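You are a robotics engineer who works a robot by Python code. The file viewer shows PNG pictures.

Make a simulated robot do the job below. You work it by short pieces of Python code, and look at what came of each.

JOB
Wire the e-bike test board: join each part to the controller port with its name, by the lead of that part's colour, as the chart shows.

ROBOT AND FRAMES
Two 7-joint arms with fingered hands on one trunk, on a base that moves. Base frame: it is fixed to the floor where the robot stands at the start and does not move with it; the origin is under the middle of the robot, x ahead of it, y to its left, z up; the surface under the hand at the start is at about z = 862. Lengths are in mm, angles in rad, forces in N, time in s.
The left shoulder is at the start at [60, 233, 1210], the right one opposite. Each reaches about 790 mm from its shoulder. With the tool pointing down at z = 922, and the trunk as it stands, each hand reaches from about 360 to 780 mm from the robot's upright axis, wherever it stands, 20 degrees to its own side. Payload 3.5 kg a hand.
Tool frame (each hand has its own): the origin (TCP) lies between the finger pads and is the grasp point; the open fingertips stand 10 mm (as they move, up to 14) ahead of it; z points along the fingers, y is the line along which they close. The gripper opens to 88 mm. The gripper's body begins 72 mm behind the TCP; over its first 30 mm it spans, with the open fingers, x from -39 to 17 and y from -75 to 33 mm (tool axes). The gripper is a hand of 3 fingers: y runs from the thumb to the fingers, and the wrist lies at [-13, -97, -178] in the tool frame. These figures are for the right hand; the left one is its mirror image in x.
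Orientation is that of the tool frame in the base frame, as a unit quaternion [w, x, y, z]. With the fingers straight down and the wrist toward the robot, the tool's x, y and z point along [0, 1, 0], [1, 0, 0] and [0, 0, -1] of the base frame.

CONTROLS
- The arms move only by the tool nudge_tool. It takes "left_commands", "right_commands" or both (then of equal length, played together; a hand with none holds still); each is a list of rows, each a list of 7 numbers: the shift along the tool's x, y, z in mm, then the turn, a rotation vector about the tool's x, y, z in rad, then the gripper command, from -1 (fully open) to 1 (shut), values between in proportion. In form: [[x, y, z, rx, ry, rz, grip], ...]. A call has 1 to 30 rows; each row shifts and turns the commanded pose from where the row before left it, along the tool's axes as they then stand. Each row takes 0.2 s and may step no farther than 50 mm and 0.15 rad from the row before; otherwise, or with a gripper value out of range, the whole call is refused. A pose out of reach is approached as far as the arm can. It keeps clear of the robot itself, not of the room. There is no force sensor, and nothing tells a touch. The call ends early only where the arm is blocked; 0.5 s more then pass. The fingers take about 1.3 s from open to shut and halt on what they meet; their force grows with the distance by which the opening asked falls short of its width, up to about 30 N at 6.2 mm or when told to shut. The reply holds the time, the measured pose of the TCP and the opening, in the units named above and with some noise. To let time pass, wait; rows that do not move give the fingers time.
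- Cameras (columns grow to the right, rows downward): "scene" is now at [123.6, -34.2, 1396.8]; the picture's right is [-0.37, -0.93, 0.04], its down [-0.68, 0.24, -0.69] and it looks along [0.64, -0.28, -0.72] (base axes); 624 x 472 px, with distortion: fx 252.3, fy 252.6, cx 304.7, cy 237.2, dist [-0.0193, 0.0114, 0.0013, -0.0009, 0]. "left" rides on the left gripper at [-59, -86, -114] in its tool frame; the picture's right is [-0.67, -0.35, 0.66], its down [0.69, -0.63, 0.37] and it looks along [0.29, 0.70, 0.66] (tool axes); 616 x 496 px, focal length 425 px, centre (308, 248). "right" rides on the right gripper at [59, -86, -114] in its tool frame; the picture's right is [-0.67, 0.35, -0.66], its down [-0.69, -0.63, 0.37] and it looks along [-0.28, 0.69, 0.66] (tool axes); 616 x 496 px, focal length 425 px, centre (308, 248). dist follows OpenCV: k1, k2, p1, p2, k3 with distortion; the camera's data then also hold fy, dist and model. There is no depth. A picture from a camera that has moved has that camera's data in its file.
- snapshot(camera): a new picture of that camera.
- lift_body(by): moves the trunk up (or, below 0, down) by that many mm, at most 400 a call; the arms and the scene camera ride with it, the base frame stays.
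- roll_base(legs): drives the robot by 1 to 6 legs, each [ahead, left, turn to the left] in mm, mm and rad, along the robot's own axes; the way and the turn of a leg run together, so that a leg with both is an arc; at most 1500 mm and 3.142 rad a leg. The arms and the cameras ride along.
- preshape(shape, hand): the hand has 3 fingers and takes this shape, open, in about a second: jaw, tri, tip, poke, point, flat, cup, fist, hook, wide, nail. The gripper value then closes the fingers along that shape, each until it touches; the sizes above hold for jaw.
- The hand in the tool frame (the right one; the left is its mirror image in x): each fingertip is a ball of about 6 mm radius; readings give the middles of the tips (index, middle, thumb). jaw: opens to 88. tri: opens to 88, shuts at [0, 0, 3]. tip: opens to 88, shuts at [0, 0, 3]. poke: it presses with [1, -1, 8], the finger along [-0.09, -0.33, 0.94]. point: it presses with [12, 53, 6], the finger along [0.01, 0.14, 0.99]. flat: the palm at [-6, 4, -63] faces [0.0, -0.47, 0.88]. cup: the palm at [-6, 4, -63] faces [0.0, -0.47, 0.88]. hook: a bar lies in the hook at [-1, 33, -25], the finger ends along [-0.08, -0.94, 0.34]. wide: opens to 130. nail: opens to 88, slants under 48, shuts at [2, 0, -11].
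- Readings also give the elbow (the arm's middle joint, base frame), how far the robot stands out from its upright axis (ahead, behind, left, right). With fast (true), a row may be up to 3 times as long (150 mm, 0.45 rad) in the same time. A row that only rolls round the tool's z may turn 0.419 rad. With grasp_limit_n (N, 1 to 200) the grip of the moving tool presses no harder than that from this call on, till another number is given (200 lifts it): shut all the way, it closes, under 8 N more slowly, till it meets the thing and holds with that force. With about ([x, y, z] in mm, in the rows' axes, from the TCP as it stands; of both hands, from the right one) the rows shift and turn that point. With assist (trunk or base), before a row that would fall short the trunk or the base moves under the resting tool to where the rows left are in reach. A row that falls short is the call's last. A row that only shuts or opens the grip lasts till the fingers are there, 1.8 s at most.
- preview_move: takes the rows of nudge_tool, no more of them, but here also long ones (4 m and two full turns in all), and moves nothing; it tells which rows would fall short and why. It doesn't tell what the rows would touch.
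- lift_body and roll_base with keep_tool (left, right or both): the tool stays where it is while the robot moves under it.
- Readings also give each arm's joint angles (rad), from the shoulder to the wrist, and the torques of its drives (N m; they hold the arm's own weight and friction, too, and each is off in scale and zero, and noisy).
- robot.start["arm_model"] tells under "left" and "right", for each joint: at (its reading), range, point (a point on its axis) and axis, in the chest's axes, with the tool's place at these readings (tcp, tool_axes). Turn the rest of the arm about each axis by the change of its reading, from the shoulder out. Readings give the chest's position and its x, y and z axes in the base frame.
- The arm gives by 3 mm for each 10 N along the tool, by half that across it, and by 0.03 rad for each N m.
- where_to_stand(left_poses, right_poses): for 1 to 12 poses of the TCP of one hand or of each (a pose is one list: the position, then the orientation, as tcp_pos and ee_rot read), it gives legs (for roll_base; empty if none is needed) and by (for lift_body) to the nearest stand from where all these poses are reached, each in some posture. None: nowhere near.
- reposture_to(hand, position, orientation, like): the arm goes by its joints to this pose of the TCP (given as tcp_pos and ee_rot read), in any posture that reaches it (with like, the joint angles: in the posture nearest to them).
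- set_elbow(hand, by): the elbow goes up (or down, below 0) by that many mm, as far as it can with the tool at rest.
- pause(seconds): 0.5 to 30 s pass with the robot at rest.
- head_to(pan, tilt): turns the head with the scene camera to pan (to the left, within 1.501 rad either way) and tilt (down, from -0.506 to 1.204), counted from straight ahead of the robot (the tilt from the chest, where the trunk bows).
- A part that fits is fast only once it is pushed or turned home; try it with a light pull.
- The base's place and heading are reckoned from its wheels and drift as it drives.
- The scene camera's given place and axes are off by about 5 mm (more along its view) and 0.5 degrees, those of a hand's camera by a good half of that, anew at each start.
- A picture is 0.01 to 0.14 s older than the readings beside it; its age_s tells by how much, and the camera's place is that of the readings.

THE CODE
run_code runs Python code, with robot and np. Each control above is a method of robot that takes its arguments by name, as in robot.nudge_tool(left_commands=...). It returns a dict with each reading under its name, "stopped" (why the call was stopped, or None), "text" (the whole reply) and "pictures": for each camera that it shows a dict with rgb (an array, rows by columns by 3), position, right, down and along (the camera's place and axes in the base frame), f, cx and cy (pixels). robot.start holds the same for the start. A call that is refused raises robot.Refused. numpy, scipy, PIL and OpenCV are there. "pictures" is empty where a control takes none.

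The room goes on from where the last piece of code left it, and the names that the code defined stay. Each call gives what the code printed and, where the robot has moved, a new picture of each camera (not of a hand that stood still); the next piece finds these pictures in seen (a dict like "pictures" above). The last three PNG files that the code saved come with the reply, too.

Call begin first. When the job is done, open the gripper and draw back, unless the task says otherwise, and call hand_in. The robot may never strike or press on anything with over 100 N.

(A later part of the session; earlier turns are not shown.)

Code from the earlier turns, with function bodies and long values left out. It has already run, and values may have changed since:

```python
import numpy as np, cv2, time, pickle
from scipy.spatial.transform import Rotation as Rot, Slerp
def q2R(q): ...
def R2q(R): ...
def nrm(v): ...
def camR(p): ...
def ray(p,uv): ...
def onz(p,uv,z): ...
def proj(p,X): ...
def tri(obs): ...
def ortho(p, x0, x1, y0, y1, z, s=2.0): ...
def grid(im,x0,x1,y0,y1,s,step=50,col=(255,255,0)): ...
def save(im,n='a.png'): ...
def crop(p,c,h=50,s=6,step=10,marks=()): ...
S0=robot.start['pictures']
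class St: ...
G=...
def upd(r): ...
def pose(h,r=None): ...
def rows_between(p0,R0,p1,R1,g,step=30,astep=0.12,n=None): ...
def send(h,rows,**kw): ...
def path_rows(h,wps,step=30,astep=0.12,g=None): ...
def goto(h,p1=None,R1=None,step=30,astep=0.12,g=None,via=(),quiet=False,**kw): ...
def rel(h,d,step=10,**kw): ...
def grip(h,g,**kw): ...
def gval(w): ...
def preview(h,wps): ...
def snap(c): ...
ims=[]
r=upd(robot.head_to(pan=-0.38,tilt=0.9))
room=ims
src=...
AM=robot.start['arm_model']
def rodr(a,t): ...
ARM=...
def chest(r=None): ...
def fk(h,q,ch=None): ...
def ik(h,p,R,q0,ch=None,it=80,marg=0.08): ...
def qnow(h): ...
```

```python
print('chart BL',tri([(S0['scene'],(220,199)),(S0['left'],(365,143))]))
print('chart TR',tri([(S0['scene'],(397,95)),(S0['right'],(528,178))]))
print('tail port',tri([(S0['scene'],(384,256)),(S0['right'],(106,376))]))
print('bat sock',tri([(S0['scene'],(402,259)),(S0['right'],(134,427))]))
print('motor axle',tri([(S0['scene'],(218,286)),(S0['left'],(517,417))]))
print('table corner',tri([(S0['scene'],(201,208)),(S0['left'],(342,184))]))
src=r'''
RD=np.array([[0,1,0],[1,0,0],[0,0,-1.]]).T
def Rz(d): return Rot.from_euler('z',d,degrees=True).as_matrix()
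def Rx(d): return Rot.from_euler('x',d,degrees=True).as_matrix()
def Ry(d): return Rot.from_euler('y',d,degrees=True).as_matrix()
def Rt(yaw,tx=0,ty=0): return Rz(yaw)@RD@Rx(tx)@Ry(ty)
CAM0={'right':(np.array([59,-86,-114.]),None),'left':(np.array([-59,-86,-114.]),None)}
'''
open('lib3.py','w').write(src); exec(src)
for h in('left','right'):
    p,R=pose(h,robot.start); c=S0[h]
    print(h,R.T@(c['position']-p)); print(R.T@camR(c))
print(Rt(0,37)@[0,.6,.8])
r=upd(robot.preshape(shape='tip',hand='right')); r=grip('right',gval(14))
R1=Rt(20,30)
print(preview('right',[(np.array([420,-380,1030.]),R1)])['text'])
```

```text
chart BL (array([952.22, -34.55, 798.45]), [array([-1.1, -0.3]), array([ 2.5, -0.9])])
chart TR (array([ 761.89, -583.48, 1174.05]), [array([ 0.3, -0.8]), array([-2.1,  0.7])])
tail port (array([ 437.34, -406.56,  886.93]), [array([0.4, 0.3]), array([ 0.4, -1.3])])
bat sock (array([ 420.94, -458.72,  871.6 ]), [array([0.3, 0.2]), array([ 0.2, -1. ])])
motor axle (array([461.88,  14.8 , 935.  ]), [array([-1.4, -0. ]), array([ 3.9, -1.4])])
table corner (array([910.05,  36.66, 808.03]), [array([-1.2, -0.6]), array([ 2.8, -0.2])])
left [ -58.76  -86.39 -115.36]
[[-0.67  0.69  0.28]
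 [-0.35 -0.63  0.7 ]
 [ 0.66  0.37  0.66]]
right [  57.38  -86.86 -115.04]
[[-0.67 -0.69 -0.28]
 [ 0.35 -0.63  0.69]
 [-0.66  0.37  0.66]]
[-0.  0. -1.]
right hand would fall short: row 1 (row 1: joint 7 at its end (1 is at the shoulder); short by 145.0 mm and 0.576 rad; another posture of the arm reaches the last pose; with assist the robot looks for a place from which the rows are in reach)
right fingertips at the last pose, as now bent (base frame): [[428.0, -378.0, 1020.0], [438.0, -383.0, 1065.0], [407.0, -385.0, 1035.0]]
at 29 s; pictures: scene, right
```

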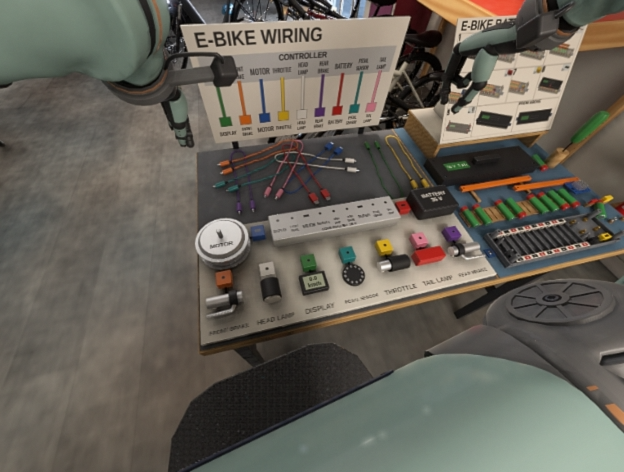

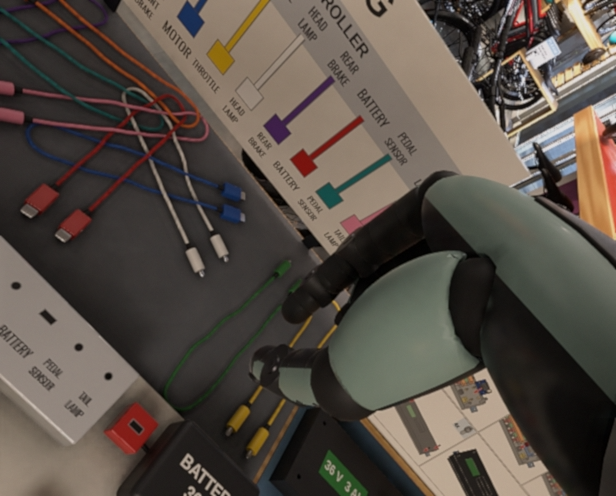

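```python
src=r'''
def armpts(h,q,ch=None):
    p,R,pts,axs=fk(h,q,ch)
    out=[]
    for a,b in[(2,3),(3,4),(4,5),(5,6)]:
        for s in np.linspace(0,1,5): out.append(pts[a]*(1-s)+pts[b]*s)
    return np.array(out),pts
def qscore(h,q,ch=None):
    A=ARM[h]; m=np.minimum(q-A['rng'][:,0],A['rng'][:,1]-q)
    P,pts=armpts(h,q,ch); c,Rc=chest() if ch is None else ch
    L=(P[3:]-c)@Rc
    # distance from the trunk (box) and head
    d=np.linalg.norm(np.maximum(np.abs(L-[20,0,-150])-[110,140,400],0),axis=1).min()
    p,R,_,axs=fk(h,q,ch); J=np.vstack([np.cross(axs,p-pts).T/300,axs.T]); sv=np.linalg.svd(J,compute_uv=False)[-1]
    return dict(m=m.min(),z=P[:15,2].min(),body=d,sv=sv)
def qcost(h,q,ch=None):
    s=qscore(h,q,ch)
    return max(0,0.6-s['m'])*3+max(0,1030-s['z'])/60+max(0,110-s['body'])/25+max(0,0.25-s['sv'])*10
RNG=np.random.default_rng(0)
def iksols(h,p,R,n=25,ch=None,seeds=()):
    A=ARM[h];out=[]
    for k in range(n+len(seeds)):
        q0=seeds[k] if k<len(seeds) else RNG.uniform(A['rng'][:,0]*0.8+.1,A['rng'][:,1]*0.8)
        q,ok=ik(h,np.array(p,float),R,q0,ch,it=50)
        if ok: out.append((qcost(h,q,ch),q))
    out.sort(key=lambda t:t[0]); return out
'''
open('lib4.py','w').write(src); exec(src)
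t0=time.time()
for name,P in[('ctrl',[455,-260,915]),('part',[330,-240,905]),('mat',[600,-250,872])]:
  for t in(45,-45):
    print(name,t)
    for yaw in range(-90,151,30):
        s=iksols('right',P,Rt(yaw,0,t),n=14)
        if s: print('  ',yaw,len(s),'%.2f'%s[0][0],s[0][1],{k:round(float(v),2) for k,v in qscore('right',s[0][1]).items()})
print(time.time()-t0)
```

```text
ctrl 45
   -90 6 2.56 [ 0.39  0.59 -0.63  2.17  0.73 -2.62 -2.8 ] {'m': 0.21, 'z': 947.01, 'body': 186.85, 'sv': 0.3}
   -60 8 1.56 [ 0.8   1.26 -1.25  2.33  0.57 -1.72 -2.92] {'m': 0.08, 'z': 1031.81, 'body': 201.15, 'sv': 0.29}
   -30 8 0.96 [ 0.6   1.47 -1.05  2.22  0.24 -0.78  2.72] {'m': 0.28, 'z': 1031.8, 'body': 264.76, 'sv': 0.28}
   0 13 1.15 [ 0.96  1.54 -1.44  1.95 -0.11  0.06  2.47] {'m': 0.54, 'z': 1031.79, 'body': 330.61, 'sv': 0.15}
   30 12 0.00 [ 1.11  1.38 -1.52  1.57 -0.47  0.82  2.18] {'m': 0.82, 'z': 1031.83, 'body': 316.26, 'sv': 0.32}
   60 10 0.04 [ 1.03  1.08 -1.17  1.15 -1.13  1.62  1.86] {'m': 1.11, 'z': 1031.92, 'body': 291.46, 'sv': 0.25}
   90 7 1.17 [ 1.4   0.78 -1.84  0.72 -1.12  2.16  1.08] {'m': 0.68, 'z': 1031.99, 'body': 251.22, 'sv': 0.13}
   150 9 2.79 [ 1.62  0.38 -2.38  0.64 -1.55  2.54  0.04] {'m': 0.18, 'z': 1031.8, 'body': 202.63, 'sv': 0.1}
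ctrl -45
   -90 12 1.51 [ 1.55  0.6  -1.83  1.03 -2.59  2.74 -2.37] {'m': 0.12, 'z': 1049.8, 'body': 225.46, 'sv': 0.24}
   -60 9 0.44 [ 1.7   0.61 -2.02  1.39 -2.41  2.29 -2.16] {'m': 0.45, 'z': 1049.78, 'body': 219.58, 'sv': 0.35}
   -30 6 1.54 [ 1.38  0.78 -1.57  1.76  2.08 -2.78  2.74] {'m': 0.09, 'z': 1049.78, 'body': 250.11, 'sv': 0.28}
   0 10 0.50 [ 1.36  0.94 -1.64  2.08  1.38 -2.32  2.12] {'m': 0.43, 'z': 1049.67, 'body': 238.64, 'sv': 0.26}
   30 9 1.09 [ 0.67  1.06 -0.96  2.28  0.64 -1.81  1.06] {'m': 0.24, 'z': 1049.64, 'body': 205.09, 'sv': 0.32}
   60 5 1.10 [ 0.37  1.22 -0.66  2.28  0.55 -0.99  0.26] {'m': 0.23, 'z': 1049.67, 'body': 236.25, 'sv': 0.32}
   90 8 0.90 [ 0.12  0.93 -0.13  2.08 -2.13  1.    1.46] {'m': 0.44, 'z': 1005.34, 'body': 295.99, 'sv': 0.29}
   120 11 0.00 [ 0.34  1.1  -0.33  1.77 -1.52  1.24  0.63] {'m': 0.74, 'z': 1044.96, 'body': 312.12, 'sv': 0.34}
   150 8 0.00 [ 1.24  1.28 -1.59  1.44 -0.8   1.43 -0.27] {'m': 0.98, 'z': 1049.71, 'body': 304.61, 'sv': 0.29}
part 45
   0 9 1.58 [-0.32  1.03 -0.02  2.29  1.44 -0.74  0.82] {'m': 0.22, 'z': 1021.9, 'body': 254.55, 'sv': 0.22}
   30 13 0.57 [ 1.35  1.6  -2.04  2.05  0.04  0.51  1.73] {'m': 0.46, 'z': 1021.84, 'body': 307.36, 'sv': 0.25}
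   60 9 0.14 [ 0.45  1.22 -0.63  1.77 -1.36  1.44  2.19] {'m': 0.75, 'z': 1021.86, 'body': 320.41, 'sv': 0.35}
   90 8 0.14 [ 0.96  1.16 -1.2   1.57 -1.35  1.76  1.69] {'m': 0.94, 'z': 1021.85, 'body': 300.54, 'sv': 0.34}
   120 9 0.13 [ 1.31  0.98 -1.61  1.49 -1.45  2.    1.26] {'m': 0.86, 'z': 1022.01, 'body': 274.29, 'sv': 0.32}
   150 6 0.14 [ 1.46  0.81 -1.77  1.53 -1.71  2.19  0.92] {'m': 0.68, 'z': 1021.89, 'body': 252.12, 'sv': 0.34}
part -45
   -90 3 0.12 [ 1.66  0.77 -2.    1.7  -1.98  2.23 -1.52] {'m': 0.56, 'z': 1039.83, 'body': 238.39, 'sv': 0.38}
   -60 5 0.29 [ 1.68  0.7  -1.99  1.9  -2.36  2.32 -1.71] {'m': 0.5, 'z': 1039.82, 'body': 229.44, 'sv': 0.46}
   -30 4 1.41 [ 1.89  0.53 -2.23  2.15  2.06 -1.99  2.87] {'m': 0.13, 'z': 1039.7, 'body': 186.94, 'sv': 0.47}
   0 11 1.50 [ 2.05  0.33 -2.47  2.39  1.57 -1.79  2.86] {'m': 0.1, 'z': 1039.68, 'body': 115.81, 'sv': 0.34}
   120 7 0.87 [-0.15  1.11 -0.07  2.2  -1.62  1.13  0.75] {'m': 0.31, 'z': 1037.75, 'body': 262.55, 'sv': 0.33}
   150 12 0.11 [ 0.18  1.14 -0.28  1.95 -1.58  1.66  0.16] {'m': 0.56, 'z': 1039.69, 'body': 306.59, 'sv': 0.37}
mat 45
   -90 11 0.80 [ 1.41  0.74 -1.8   1.52  1.15 -1.79 -2.44] {'m': 0.56, 'z': 988.8, 'body': 245.91, 'sv': 0.38}
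   -60 9 1.70 [ 1.67  0.83 -2.3   1.69  0.61 -1.14 -2.5 ] {'m': 0.26, 'z': 988.82, 'body': 247.01, 'sv': 0.38}
   -30 9 0.69 [ 0.71  1.01 -0.89  1.59  0.6  -0.61  2.06] {'m': 0.93, 'z': 988.87, 'body': 289.2, 'sv': 0.27}
   0 11 1.14 [ 0.82  0.98 -0.92  1.21  2.19 -0.57  0.21] {'m': 0.67, 'z': 988.9, 'body': 283.79, 'sv': 0.2}
mat -45
   -30 12 1.26 [ 1.28  0.34 -1.28  0.75  1.17 -2.09  1.7 ] {'m': 0.72, 'z': 1006.73, 'body': 197.09, 'sv': 0.16}
   0 8 0.39 [ 1.17  0.64 -1.3   1.34  0.9  -1.85  1.42] {'m': 1.01, 'z': 1006.67, 'body': 235.87, 'sv': 0.36}
   30 9 0.39 [ 0.8   0.75 -0.88  1.62  0.47 -1.37  0.67] {'m': 0.89, 'z': 1006.75, 'body': 250.1, 'sv': 0.44}
   60 8 0.39 [ 1.13  1.09 -1.46  1.66  0.35 -0.59  0.58] {'m': 0.85, 'z': 1006.76, 'body': 289.79, 'sv': 0.29}
   90 11 0.51 [ 1.18  1.13 -1.54  1.44 -0.42  0.25  0.68] {'m': 1.02, 'z': 1006.65, 'body': 293.01, 'sv': 0.24}
   120 10 0.49 [ 0.8   0.68 -0.36  0.94  2.23 -1.57 -1.98] {'m': 0.63, 'z': 1006.79, 'body': 245.99, 'sv': 0.24}
23.16765809059143
at 29 s; pictures: none, as the robot has not moved
```

```python
P=np.array([430,-330,1080.]);R1=Rt(70,25,0)
s=iksols('right',P,R1,n=30)
for c,q in s[:12]: print('%.2f'%c,q,fk('right',q)[2][3])
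print(qnow('right'))
```

```text
0.00 [ 1.81  1.55 -1.63  1.84 -1.59  1.53  2.06] [ 188.93 -488.48 1304.81]
0.00 [ 1.56  1.54 -1.31  1.84 -1.7   1.66  2.05] [ 192.04 -495.51 1278.57]
0.00 [ 0.97  1.28 -0.45  1.81 -2.26  2.22  1.85] [ 215.4  -493.05 1174.16]
0.52 [ 1.52  1.53 -1.26  1.84  2.43 -1.68 -0.07] [ 192.82 -496.41 1273.82]
0.52 [ 1.04  1.36 -0.59  1.82  2.44 -2.07  0.19] [ 208.67 -498.03 1197.93]
0.53 [ 2.2   1.49 -2.14  1.83 -1.38  1.34  2.05] [ 186.5  -470.07 1347.13]
0.59 [ 0.97  1.28 -0.44  1.81  2.46 -2.23  0.3 ] [ 215.71 -492.78 1173.29]
0.69 [ 0.92  1.21 -0.35  1.81  2.49 -2.36  0.39] [ 221.65 -486.68 1154.81]
0.83 [ 2.24 -0.08  2.2   1.83  0.77  1.86  0.13] [ 303.9   -95.54 1326.02]
1.18 [ 2.01 -0.19  1.89  1.84  0.72  2.26 -0.12] [ 319.15  -85.33 1258.65]
1.19 [ 2.01 -0.2   1.88  1.84  0.72  2.27 -0.13] [ 319.48  -85.37 1256.9 ]
1.19 [-0.95  2.36  1.02  1.67 -1.32  1.39  1.97] [ 177.69 -456.17 1336.49]
[ 0.68  2.33 -0.46  2.09 -1.35  0.97 -3.01]
at 29 s; pictures: none, as the robot has not moved
```

```python
src=r'''
def jpath(h,q1,n=9):
    q0=qnow(h)
    for s in np.linspace(0,1,n):
        p,R,pts,_=fk(h,q0+(q1-q0)*s); print('tcp',p.round(),'wrist',pts[5].round(),'elb',pts[3].round())
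def repost(h,p,R,q):
    r=upd(robot.reposture_to(hand=h,position=[float(v) for v in p],orientation=R2q(R),like=[float(v) for v in q]))
    print(h,'at',pose(h)[0],qnow(h)); return r
'''
open('lib5.py','w').write(src); exec(src)
q1=s[1][1]; jpath('right',q1)
r=repost('right',P,R1,q1)
```

```text
tcp [ 389. -396. 1187.] wrist [ 293. -409. 1365.] elb [  12. -468. 1383.]
tcp [ 402. -388. 1182.] wrist [ 301. -427. 1353.] elb [  20. -488. 1359.]
tcp [ 423. -385. 1177.] wrist [ 314. -438. 1339.] elb [  34. -503. 1336.]
tcp [ 445. -388. 1165.] wrist [ 331. -441. 1325.] elb [  53. -514. 1315.]
tcp [ 460. -392. 1145.] wrist [ 351. -436. 1311.] elb [  77. -520. 1298.]
tcp [ 465. -391. 1121.] wrist [ 374. -423. 1299.] elb [ 104. -522. 1286.]
tcp [ 458. -381. 1098.] wrist [ 396. -403. 1290.] elb [ 133. -518. 1278.]
tcp [ 444. -360. 1084.] wrist [ 418. -377. 1284.] elb [ 163. -509. 1276.]
tcp [ 430. -330. 1080.] wrist [ 437. -346. 1282.] elb [ 192. -496. 1279.]
right at [ 429.5 -330.5 1080.4] [ 1.54  1.55 -1.27  1.86 -1.72  1.68  2.07]
at 36 s; pictures: scene, right
```

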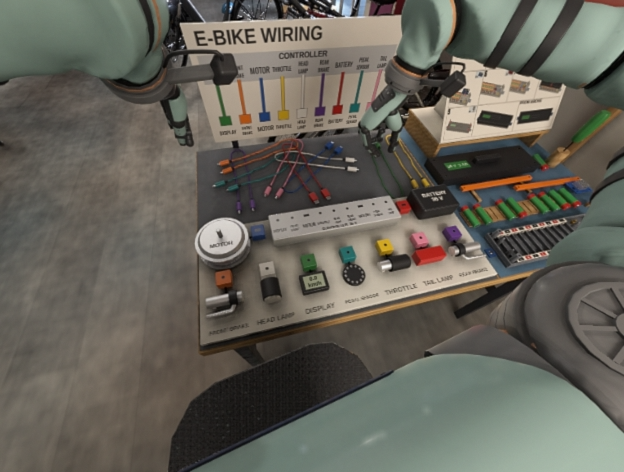

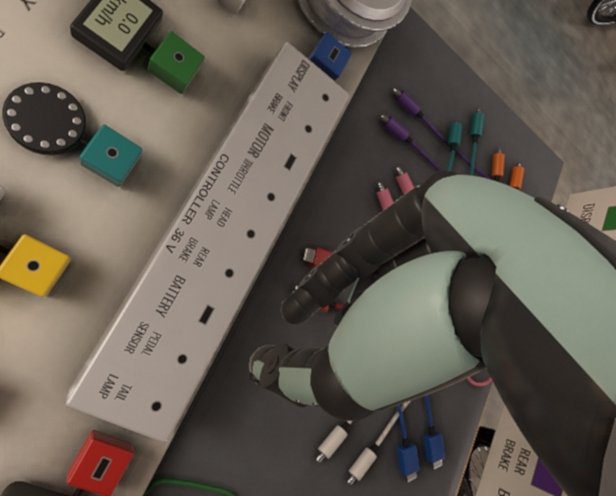

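```python
src=r'''
def safe_goto(h,p,R,via=(),**kw):
    wps=list(via)+[(np.array(p,float),R)]
    t=preview(h,wps)['text']
    if 'fall short' in t and 'no row' not in t.lower():
        print('NOT MOVED:',t[:400]); return None
    return goto(h,np.array(p,float),R,via=via,**kw)
'''
open('lib6.py','w').write(src); exec(src)
print(preview('right',[(np.array([420,-400,1020.]),Rt(80,25,0))])['text'])
V=[snap('right')]
for p,R in [([420,-420,1020],Rt(80,25,0)),([430,-250,1000],Rt(70,20,-20)),([420,-130,1020],Rt(90,20,-10)),([430,-300,990],Rt(90,5,-40))]:
    if safe_goto('right',p,R): robot.pause(seconds=0.5); V.append(snap('right'))
save(np.vstack([np.hstack([V[1]['rgb'],V[2]['rgb']]),np.hstack([V[3]['rgb'],V[4]['rgb']])]),'a.png')
```

```text
every row is in reach
right fingertips at the last pose, as now bent (base frame): [[422.0, -389.0, 1010.0], [431.0, -387.0, 1056.0], [418.0, -413.0, 1024.0]]
right at [ 420.1 -419.5 1018.3] err [ 0.1  0.5 -1.7] ang 0.003 w 12.5
right at [ 430.4 -247.8 1000.8] err [0.4 2.2 0.8] ang 0.008 w 12.5
right at [ 416.9 -129.6 1019.7] err [-3.1  0.4 -0.3] ang 0.002 w 12.5
right at [ 432.2 -306.   991.4] err [ 2.2 -6.   1.4] ang 0.011 w 12.5
at 51 s; pictures: scene, right, a.png
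```

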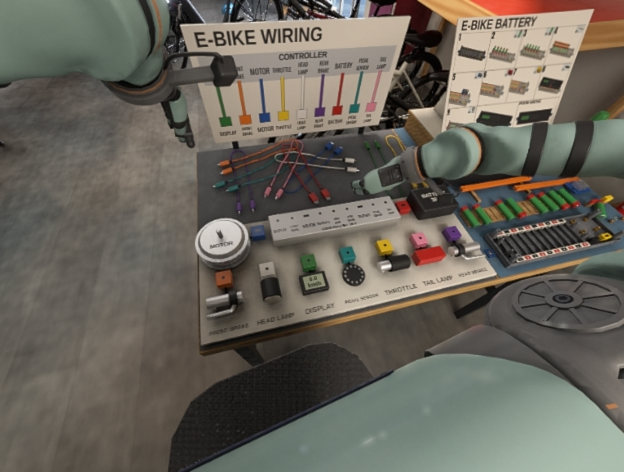

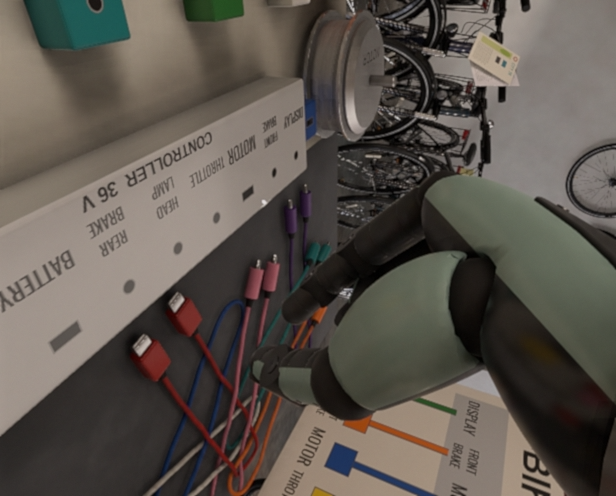

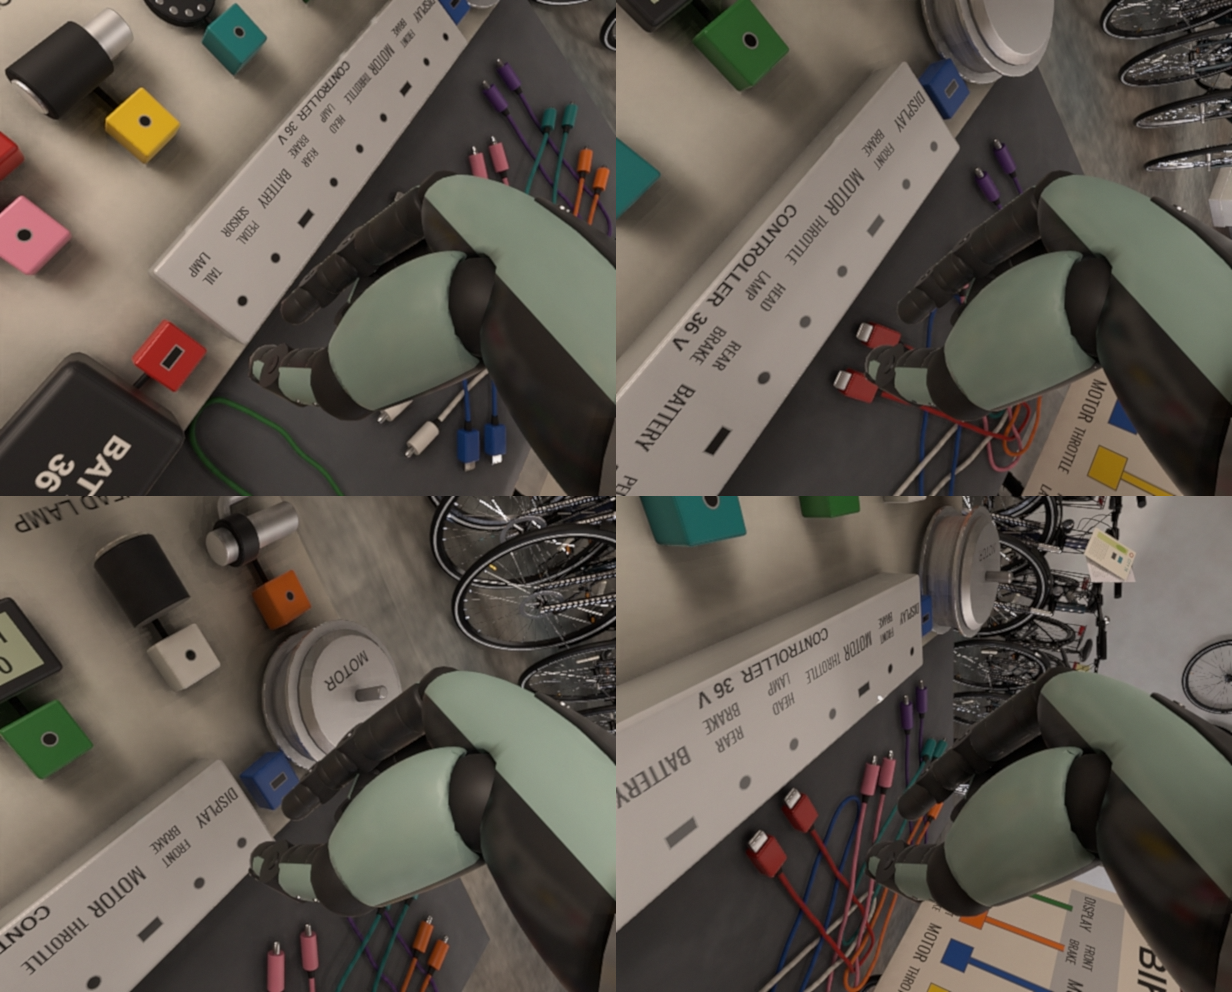

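```python
for p,R in [([400,-430,1030],Rt(90,25,-5)),([370,-500,1030],Rt(95,25,0)),([440,-300,1010],Rt(50,10,20)),([470,-330,990],Rt(15,5,25)),([470,-260,1000],Rt(55,0,40))]:
    if safe_goto('right',p,R): robot.pause(seconds=0.5); V.append(snap('right')); print(qnow('right'))
def sheet(ims,n=2):
    ims=[i['rgb'] if isinstance(i,dict) else i for i in ims]
    H=max(i.shape[0] for i in ims);W=max(i.shape[1] for i in ims)
    ims=[np.pad(i,((0,H-i.shape[0]),(0,W-i.shape[1]),(0,0))) for i in ims]
    while len(ims)%n: ims.append(np.zeros_like(ims[0]))
    return np.vstack([np.hstack(ims[i:i+n]) for i in range(0,len(ims),n)])
save(sheet(V[5:9]),'a.png')
```

```text
right at [ 398.7 -429.6 1029.6] err [-1.3  0.4 -0.4] ang 0.002 w 12.5
[ 1.08  1.77 -1.02  1.87 -1.64  1.54  1.44]
right at [ 371.6 -496.2 1028.6] err [ 1.6  3.8 -1.4] ang 0.004 w 12.5
[ 1.03  1.85 -1.06  1.73 -1.6   1.66  1.12]
right at [ 439.  -299.2 1015.5] err [-1.   0.8  5.5] ang 0.010 w 12.5
[ 1.11  1.49 -1.03  1.73 -1.4   1.35  2.4 ]
right at [ 469.8 -332.   986.6] err [-0.2 -2.  -3.4] ang 0.004 w 12.5
[ 1.03  1.6  -1.21  1.79 -1.26  0.73  3.02]
right at [ 470.3 -259.6  998.9] err [ 0.3  0.4 -1.1] ang 0.005 w 12.5
[ 1.12  1.22 -1.19  1.32 -1.06  1.48  2.06]
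at 69 s; pictures: scene, right, a.png
```

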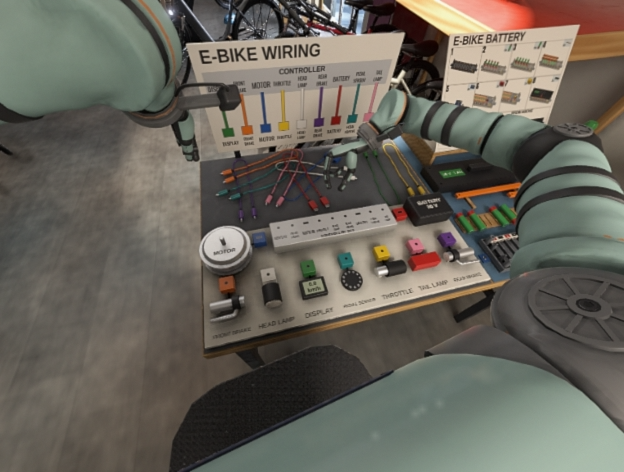

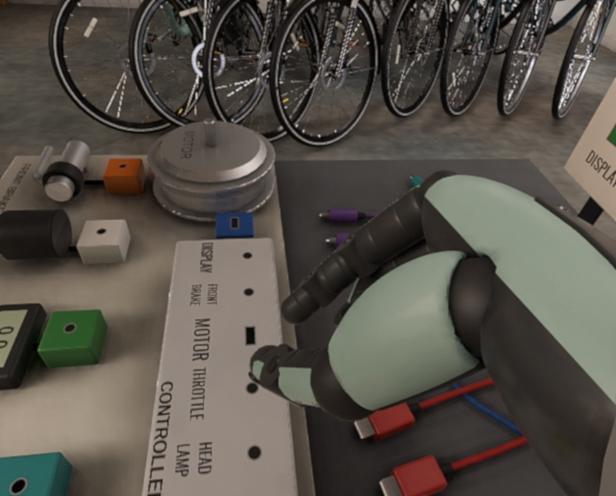

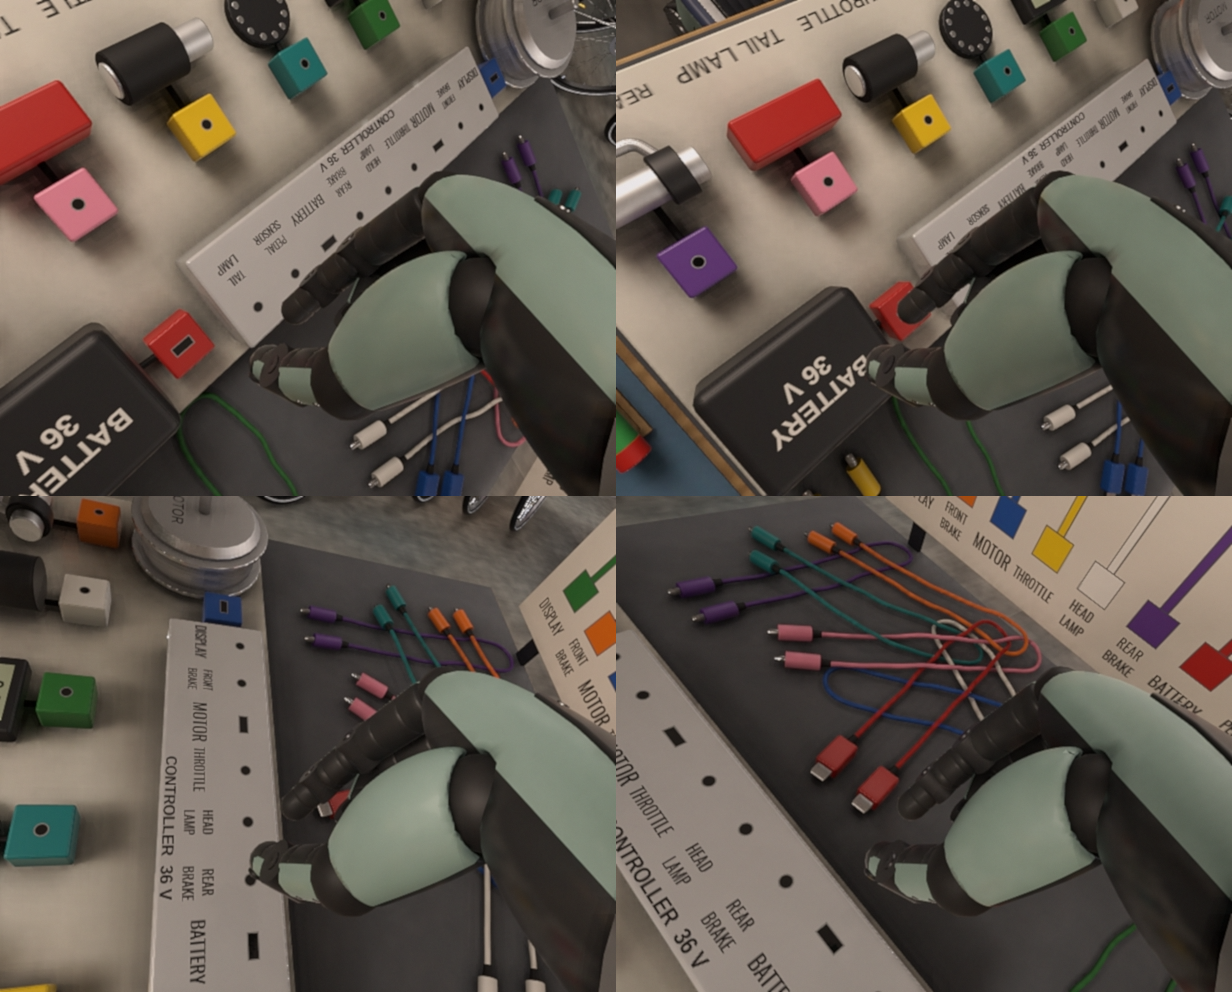

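```python
src=r'''
from scipy.optimize import least_squares
from scipy import ndimage as ndi
def sheet(ims,n=2):
    ims=[i['rgb'] if isinstance(i,dict) else i for i in ims]
    H=max(i.shape[0] for i in ims);W=max(i.shape[1] for i in ims)
    ims=[np.pad(i,((0,H-i.shape[0]),(0,W-i.shape[1]),(0,0))) for i in ims]
    while len(ims)%n: ims.append(np.zeros_like(ims[0]))
    return np.vstack([np.hstack(ims[i:i+n]) for i in range(0,len(ims),n)])
if 'CAL' not in globals(): CAL={'left':np.zeros(7),'right':np.zeros(7),'scene':np.zeros(7)}
def cal(p,c=None):
    if 'raw' in p: p=p['raw']
    c=CAL[p['cam']] if c is None else c
    R=Rot.from_matrix(camR(p)).as_matrix(); R2=R@Rot.from_rotvec(c[3:6]).as_matrix(); q=dict(p)
    q['position']=np.array(p['position'])+R@c[:3]; q['right'],q['down'],q['along']=R2.T; q['f']=p['f']*(1+c[6]); q['raw']=p
    return q
BYAW=-7.3
def holefind(p,X,rect=False,search=5,s=6):
    # matched filter in a top-down patch; returns point on the plane, score
    h=search+11
    o=ortho(p,X[0]-h,X[0]+h,X[1]-h,X[1]+h,X[2],s).astype(np.float32); g=o.mean(2)
    n=int(20*s)+1; yy,xx=(np.mgrid[:n,:n]-(n-1)/2)/s
    dx,dy=-yy,-xx
    if rect:
        c,sn=np.cos(np.radians(BYAW)),np.sin(np.radians(BYAW)); a=dx*c+dy*sn; b=-dx*sn+dy*c
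        d=np.maximum(np.abs(a)-2.6,np.abs(b)-6.4)
    else: d=np.hypot(dx,dy)-3.0
    inn=np.clip(-d*2+.5,0,1)*np.clip((d+2.0)*2+.5,0,1); out=np.clip(d*2+.5,0,1)*np.clip((1.3-d)*2+.5,0,1)
    T=(out/out.sum()-inn/inn.sum()).astype(np.float32)
    m=cv2.matchTemplate(g,T,cv2.TM_CCORR); i,j=np.unravel_index(m.argmax(),m.shape)
    edge=i in(0,m.shape[0]-1) or j in(0,m.shape[1]-1)
    fi,fj=float(i),float(j)
    if not edge:
        fi+=.5*(m[i-1,j]-m[i+1,j])/(m[i-1,j]-2*m[i,j]+m[i+1,j]); fj+=.5*(m[i,j-1]-m[i,j+1])/(m[i,j-1]-2*m[i,j]+m[i,j+1])
    r=fi+(n-1)/2; c_=fj+(n-1)/2
    Y=np.array([X[0]+h-(r+.5)/s,X[1]+h-(c_+.5)/s,X[2]])
    o=np.clip(o,0,255).astype(np.uint8); cv2.circle(o,(int(round(c_)),int(round(r))),1,(0,255,255),-1)
    return Y,(0 if edge else float(m.max())),o
RECT={'c_blue','c_red','s_blue','s_red'}
'''
open('lib7.py','w').write(src); exec(src)
CN=['c_green','c_orange','c_blue','c_yellow','c_white','c_purple','c_red','c_teal','c_pink']
man={0:dict(zip(CN,[(325,97),(308,128),(290,161),(271,197),(250,233),(229,273),(206,315),(182,359),(156,406)]),s_green=(179,57),s_teal=(112,153),s_yellow=(33,266),s_blue=(334,54),s_red=(102,468)),
1:dict(zip(CN,[(446,37),(427,62),(405,89),(383,118),(359,148),(333,182),(306,218),(275,258),(242,301)]),s_teal=(239,32),s_yellow=(145,121),s_pink=(24,235),s_red=(172,357)),
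2:dict(zip(CN,[(318,146),(290,184),(260,225),(226,271),(189,322),(148,378),(102,440)]),s_green=(135,40),s_blue=(330,86)),
3:dict(zip(CN,[(242,346),(199,387),(150,433)]),s_green=(50,243),s_white=(191,159),s_orange=(290,99),s_blue=(279,283)),
4:dict(zip(CN,[(296,155),(274,173),(248,193),(216,217),(178,248),(129,286),(65,336)])),
5:dict(c_pink=(258,306),c_teal=(295,273),s_pink=(78,204),s_yellow=(207,124),s_teal=(306,64),s_red=(182,346)),
6:dict(s_purple=(82,262),s_pink=(212,182),s_yellow=(313,119),s_teal=(391,71)),
7:dict(zip(CN,[(240,150),(241,187),(243,228),(245,274),(247,325)]),c_red=(253,450),s_orange=(99,16),s_white=(86,94),s_green=(66,196),s_teal=(41,333),s_blue=(224,111)),
8:dict(zip(CN[1:],[(27,199),(58,240),(93,285),(130,333),(170,385),(214,443)])),
9:dict(zip(CN,[(247,255),(248,292),(250,336)]),c_white=(254,452),s_green=(69,328),s_white=(101,231),s_orange=(124,164),s_blue=(234,223))}
H={}
for n in set(k for m in man.values() for k in m):
    ob=[(V[i],np.array(m[n])) for i,m in man.items() if n in m]
    if len(ob)>1: H[n]=tri(ob)[0]
H['s_purple']=onz(V[6],man[6]['s_purple'],H['s_pink'][2])
for n in sorted(H): print(n,H[n])
OBS=[];pat=[]
for i,m in man.items():
    for n,uv in m.items():
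        X=onz(V[i],uv,H[n][2]); Y,sc,o=holefind(V[i],X,n in RECT,search=3)
        if sc>8: OBS.append((i,n,proj(V[i],Y))); 
        pat.append(o)
save(sheet(pat,9),'a.png'); print(len(OBS),len(pat))
```

```text
c_blue [ 463.37 -192.02  895.98]
c_green [ 472.8  -120.75  895.74]
c_orange [ 467.9  -156.77  896.35]
c_pink [ 436.26 -406.33  894.99]
c_purple [ 449.63 -299.13  896.85]
c_red [ 444.73 -334.58  897.09]
c_teal [ 440.86 -370.68  895.1 ]
c_white [ 453.52 -263.74  897.51]
c_yellow [ 458.53 -228.17  896.57]
s_blue [469.9  -64.88 879.03]
s_green [ 350.82 -154.12  883.17]
s_orange [375.36  35.55 882.5 ]
s_pink [ 313.96 -436.96  882.13]
s_purple [ 301.52 -531.04  882.13]
s_red [ 420.44 -457.22  880.18]
s_teal [ 338.51 -248.6   883.58]
s_white [363.17 -59.67 882.84]
s_yellow [ 326.41 -343.04  884.9 ]
84 85
at 69 s; pictures: a.png
```

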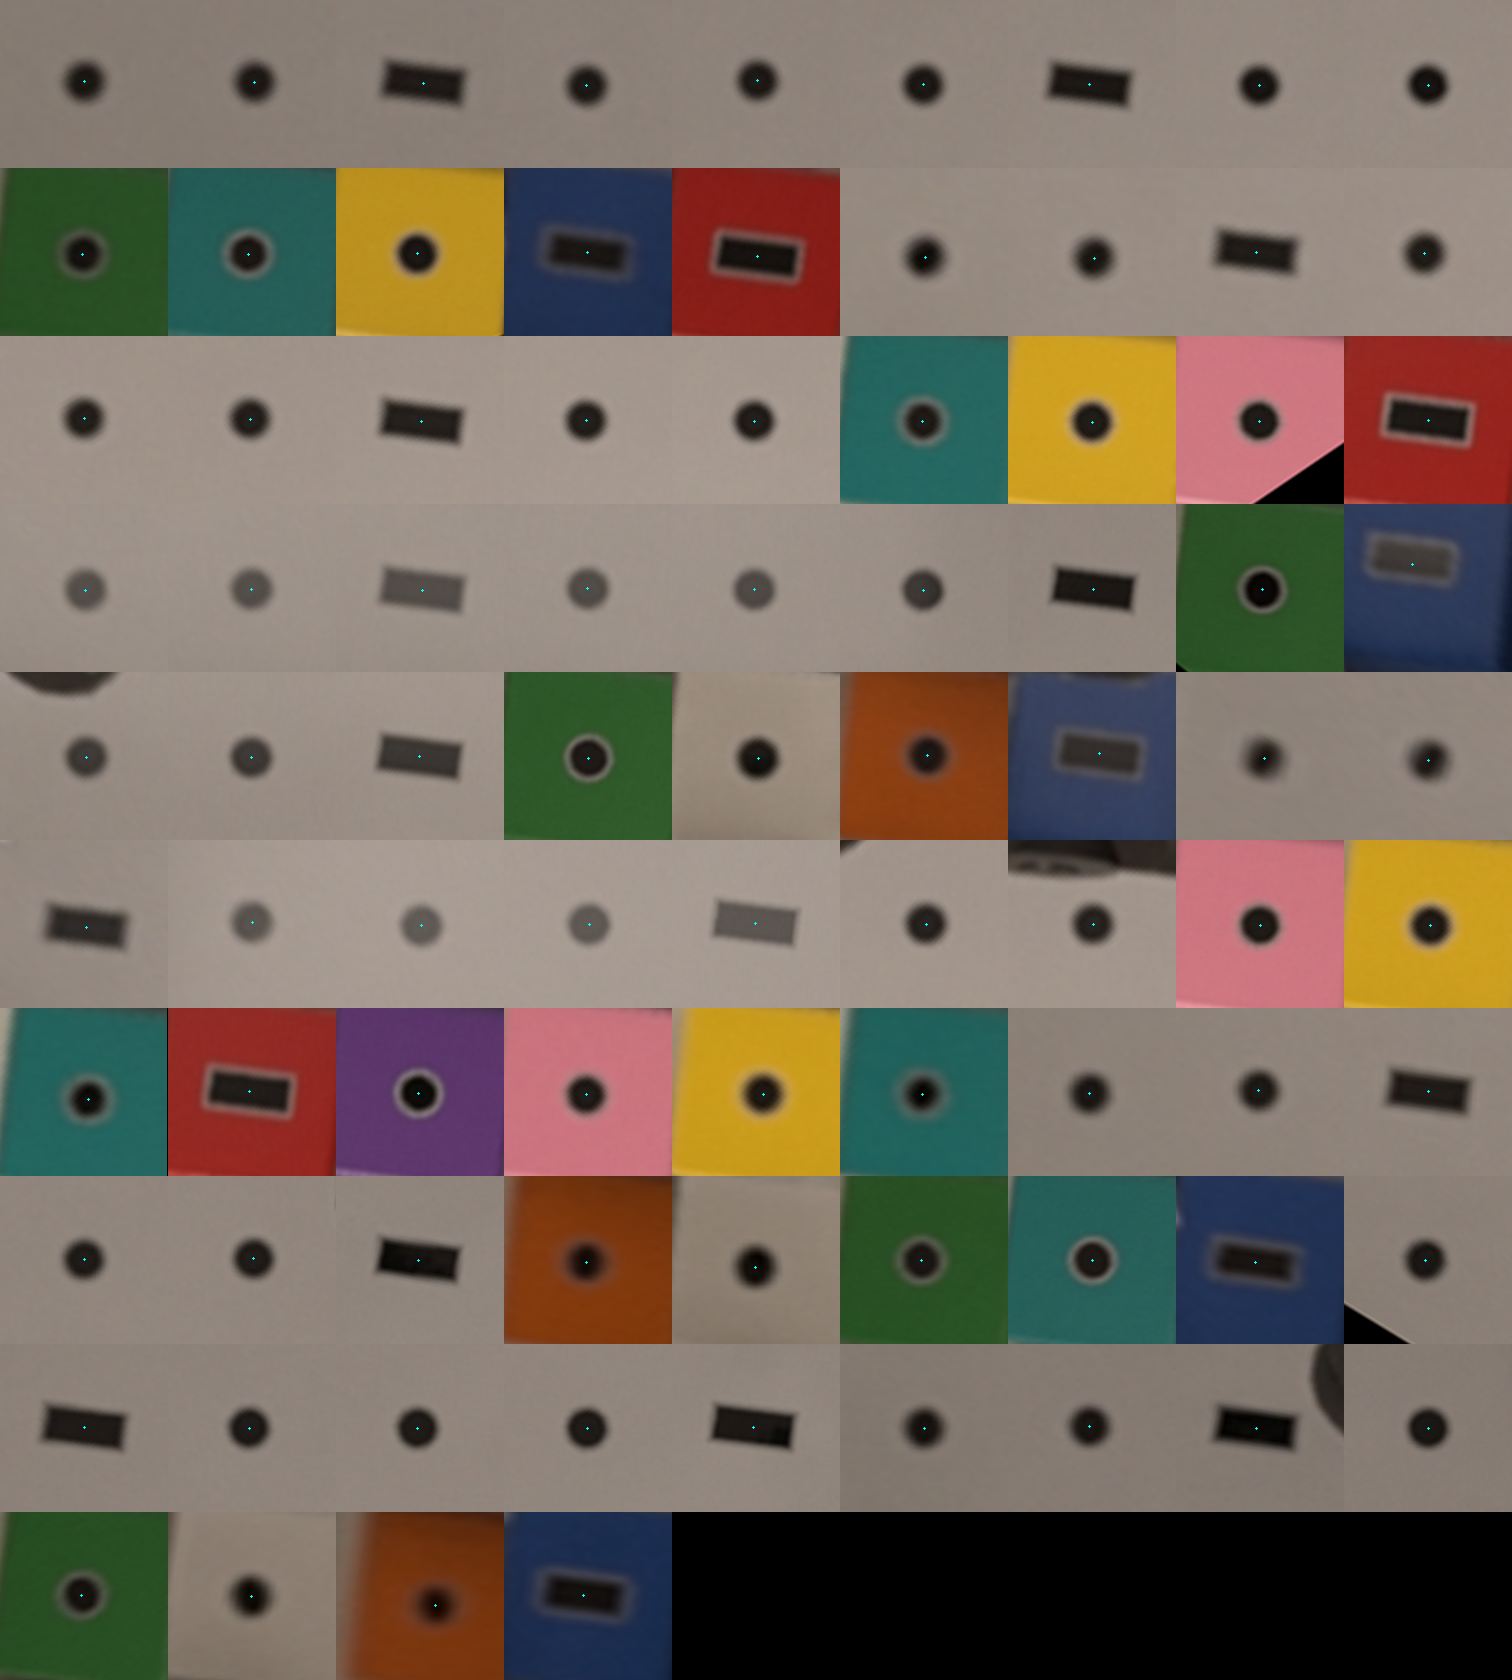

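```python
names=sorted(H)
def bundle(fitf=False,sp=0.4,sr=0.0015):
    nv=len(V)
    def unpack(x):
        c=np.r_[x[:6],x[6] if fitf else 0]; P={n:x[7+3*k:10+3*k] for k,n in enumerate(names)}; d=x[7+3*len(names):].reshape(nv,6); return c,P,d
    def f(x):
        c,P,d=unpack(x); cams=[cal(V[i],c+np.r_[d[i],0]) for i in range(nv)]
        r=[(proj(cams[i],P[n])-uv)/0.2 for i,n,uv in OBS]
        return np.r_[np.concatenate(r),(d[:,:3]/sp).ravel(),(d[:,3:]/sr).ravel(),c[:3]/3,c[3:6]/0.006,x[6]/0.01,(P['s_purple'][2]-P['s_pink'][2])/0.1]
    x0=np.r_[np.zeros(7),np.concatenate([H[n] for n in names]),np.zeros(6*nv)]
    s=least_squares(f,x0,loss='soft_l1',x_scale='jac'); c,P,d=unpack(s.x)
    r=f(s.x)[:2*len(OBS)]*0.2; cov=np.linalg.inv(s.jac.T@s.jac)
    print('rms',r.std(),'cal',c[:3],c[3:]*1000,'sd',np.sqrt(np.diag(cov))[:7]*[1,1,1,1000,1000,1000,1000]); print(np.c_[d[:,:3],d[:,3:]*1000])
    return c,P
c,P=bundle()
for n in names: print(n,P[n])
c2,P2=bundle(True)
print([np.linalg.norm(P[CN[i]]-P[CN[i+1]]).round(2) for i in range(8)])
for v in V:
    p,R=pose('right',v['rd']); print(R.T@(v['position']-p), v['rd']['time_s'])
```

```text
rms 0.026379760442152986 cal [ 0.64 -1.88 -1.55] [-2.92  0.85  1.98  0.  ] sd [ 0.49  0.55  0.78  1.43  1.46  1.86 10.  ]
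[[-0.08 -0.12  0.05  0.18 -0.31  0.25]
 [-0.11 -0.41 -0.19  0.42 -1.57  0.3 ]
 [ 0.15  0.1  -0.1  -0.47  0.46  0.42]
 [ 0.03 -0.02  0.04 -0.16  0.24  0.45]
 [-0.24  0.06 -0.38  0.33 -0.67 -0.12]
 [ 0.02  0.17  1.14 -0.5   0.37 -0.95]
 [ 0.06  0.12 -0.06 -0.33  0.49  0.08]
 [ 0.56  0.02 -0.27  0.61  0.22 -0.52]
 [-0.03  0.32  0.13 -0.98  0.36  0.13]
 [-0.16 -0.5   0.24  0.63 -0.01 -0.06]]
c_blue [ 463.59 -190.77  896.08]
c_green [ 472.99 -119.18  895.93]
c_orange [ 468.28 -154.94  896.08]
c_pink [ 435.35 -405.41  896.45]
c_purple [ 449.47 -298.06  896.27]
c_red [ 444.73 -333.88  896.4 ]
c_teal [ 440.05 -369.63  896.44]
c_white [ 454.18 -262.25  896.25]
c_yellow [ 458.88 -226.47  896.12]
s_blue [469.83 -66.29 883.92]
s_green [ 350.44 -152.55  883.97]
s_orange [375.24  36.09 883.7 ]
s_pink [ 313.09 -435.78  884.6 ]
s_purple [ 300.67 -529.92  884.6 ]
s_red [ 418.64 -455.86  884.35]
s_teal [ 337.98 -246.96  884.05]
s_white [362.83 -58.21 883.81]
s_yellow [ 325.53 -341.37  884.24]
rms 0.02676584263157147 cal [ 0.59 -1.84 -1.75] [-2.78  0.9   1.98  1.06] sd [0.5  0.56 0.92 1.47 1.47 1.86 2.64]
[[-0.09 -0.11  0.02  0.2  -0.31  0.26]
 [-0.12 -0.43 -0.2   0.47 -1.48  0.31]
 [ 0.14  0.1  -0.08 -0.49  0.47  0.46]
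 [ 0.02 -0.    0.04 -0.26  0.18  0.51]
 [-0.25  0.04 -0.32  0.37 -0.68 -0.11]
 [ 0.03  0.16  1.13 -0.45  0.41 -0.93]
 [ 0.07  0.11 -0.07 -0.26  0.57  0.11]
 [ 0.56  0.03 -0.28  0.6   0.22 -0.54]
 [-0.03  0.33  0.13 -0.97  0.33  0.06]
 [-0.15 -0.5   0.25  0.53 -0.07 -0.12]]
[np.float64(36.07), np.float64(36.14), np.float64(36.0), np.float64(36.09), np.float64(36.12), np.float64(36.14), np.float64(36.05), np.float64(36.09)]
[  58.52  -85.76 -114.6 ] 35.5
[  58.55  -87.11 -114.04] 40.1
[  60.04  -87.6  -114.39] 44.3
[  58.3   -86.98 -114.55] 47.6
[  59.31  -85.62 -114.92] 50.1
[  59.83  -86.09 -114.55] 52.6
[  59.86  -87.41 -113.65] 55.7
[  57.72  -86.19 -112.6 ] 59.9
[  58.45  -86.49 -114.29] 63.5
[  58.53  -88.16 -114.  ] 67.4
at 69 s; pictures: none, as the robot has not moved
```

```python
CAL['right']=c.copy(); H={n:P[n].copy() for n in P}; H0={n:P[n].copy() for n in P}
pickle.dump((CAL,H),open('cal.pkl','wb'))
BYAW=np.degrees(np.arctan2(*(H['c_green']-H['c_pink'])[[1,0]]))-90; print(BYAW)
src=r'''
def look(c,wait=0.5):
    if wait: upd(robot.pause(seconds=wait))
    return cal(snap(c))
'''
open('lib8.py','w').write(src); exec(src)
HP=[]
for p,R in [([620,-300,985],Rt(10,12,15)),([640,-290,960],Rt(-5,5,0))]:
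    if safe_goto('right',p,R): HP.append(look('right')); print(qnow('right'))
for k,p in enumerate(HP): save(grid(ortho(p,540,830,-400,-100,866,4),540,830,-400,-100,4),'ab'[k]+'.png')
```

```text
-7.492363785232101
right at [ 616.8 -301.4  984.2] err [-3.2 -1.4 -0.8] ang 0.007 w 12.5
[ 1.48  1.09 -1.56  1.11 -1.4   1.    3.01]
NOT MOVED: right hand would fall short: row 1 (row 1: joint 3, 7 at its end (1 is at the shoulder); short by 16.0 mm and 0.175 rad; another posture of the arm reaches the last pose; with assist the robot looks for a place from which the rows are in reach)
right fingertips at the last pose, as now bent (base frame): [[655.0, -290.0, 956.0], [642.0, -297.0, 1000.0], [628.0, -287.0, 961.0]]
at 75 s; pictures: scene, right, a.png
```

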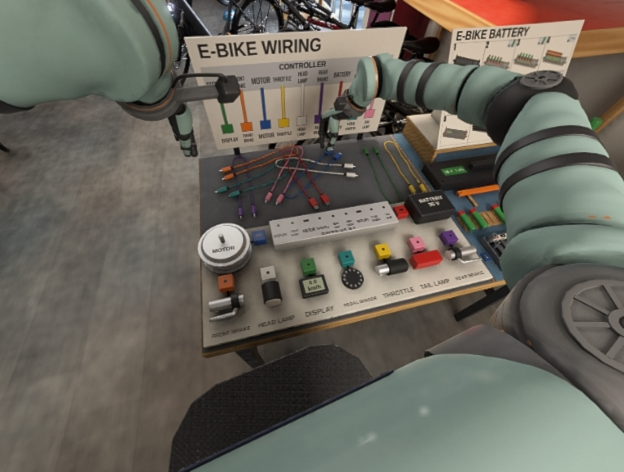

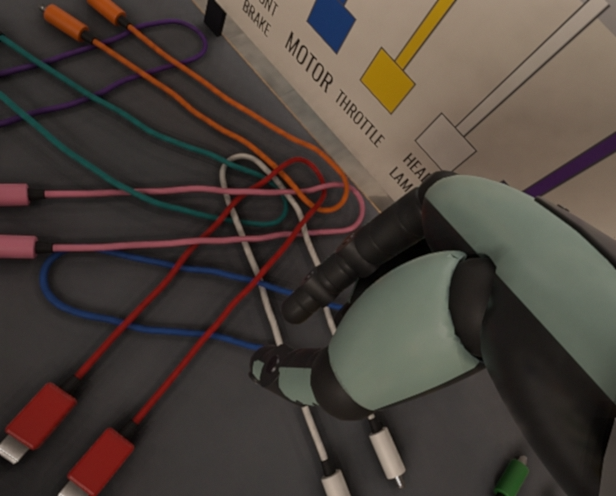

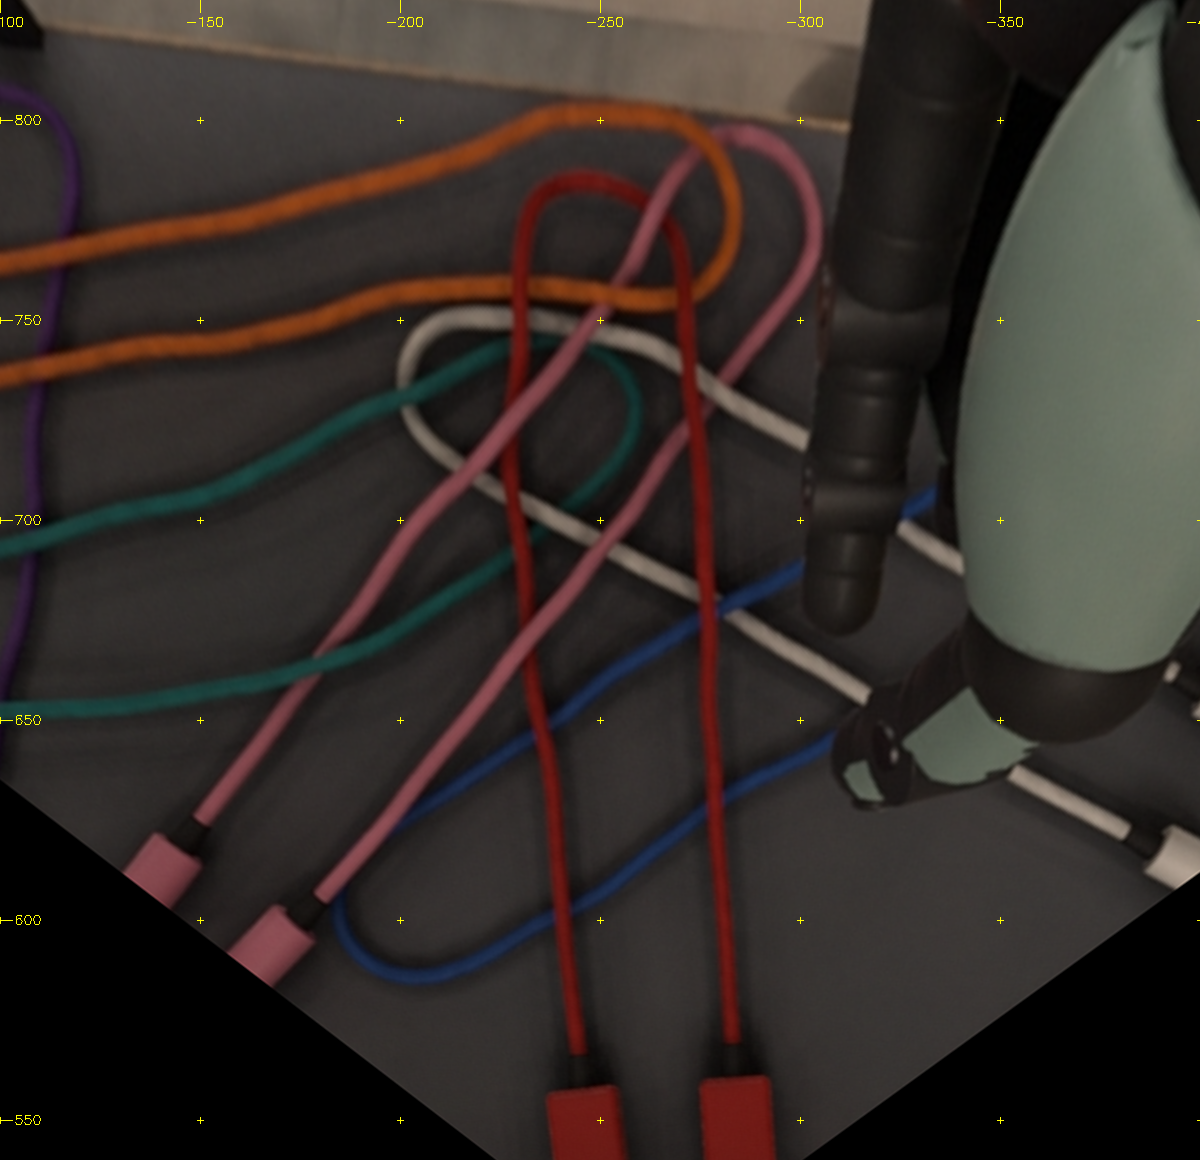

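```python
save(crop(HP[0],(280,215),100,6,20),'a.png')
qm=np.array([1.56,1.54,-1.31,1.84,-1.7,1.66,2.05])
for h in('right','left'): print(fk(h,qm,chest(robot.start))[:2])
print(G.last['text'])
```

```text
(array([ 429.17, -330.12, 1081.09]), array([[-0.94,  0.31, -0.15],
       [ 0.34,  0.85, -0.4 ],
       [ 0.  , -0.42, -0.91]]))
(array([ 429.08,  330.79, 1081.08]), array([[ 0.94,  0.31, -0.15],
       [ 0.34, -0.85,  0.4 ],
       [-0.  , -0.42, -0.91]]))
time_s: 74.2
left_tcp_pos: [465.6, 8.5, 1154.9]
left_ee_rot: [-0.001, 0.706, 0.708, 0.0]
left_grip_width: 0.3
left_shape: tip
left_fingertips: [[-3.0, -5.0, 1.2], [8.0, -3.3, -40.2], [6.4, 1.8, 0.2]]
left_joint angles: [1.805, 0.73, -1.176, 1.892, 1.885, -2.009, 2.19]
left_joint torques: [12.57, 4.85, 5.17, -2.42, -0.42, -0.12, 0.18]
left_elbow: [337.9, 305.1, 1304.0]
right_tcp_pos: [617.6, -301.6, 984.7]
right_ee_rot: [-0.167, 0.644, 0.747, 0.007]
right_grip_width: 12.5
right_shape: tip
right_fingertips: [[-0.1, 13.1, 4.1], [-8.4, -3.0, -39.6], [0.3, -13.3, 2.7]]
right_joint angles: [1.482, 1.087, -1.559, 1.115, -1.401, 0.998, 3.014]
right_joint torques: [15.35, 4.78, 4.59, -0.91, 0.12, -0.27, 0.01]
right_elbow: [290.7, -424.2, 1236.9]
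trunk travel left (down, up): [-278.0, 176.0]
robot x, y, heading: [4.0, 0.9, -0.004]
stands out: [672.0, 230.0, 360.0, 498.0]
chest position: [-0.8, -1.9, 1202.9]
chest axes: [[0.9963, 0.0001, -0.0861], [0.0, 1.0, 0.0011], [0.0861, -0.0011, 0.9963]]
head pan, tilt: [-0.38, 0.901]
at 75 s; pictures: a.png
```

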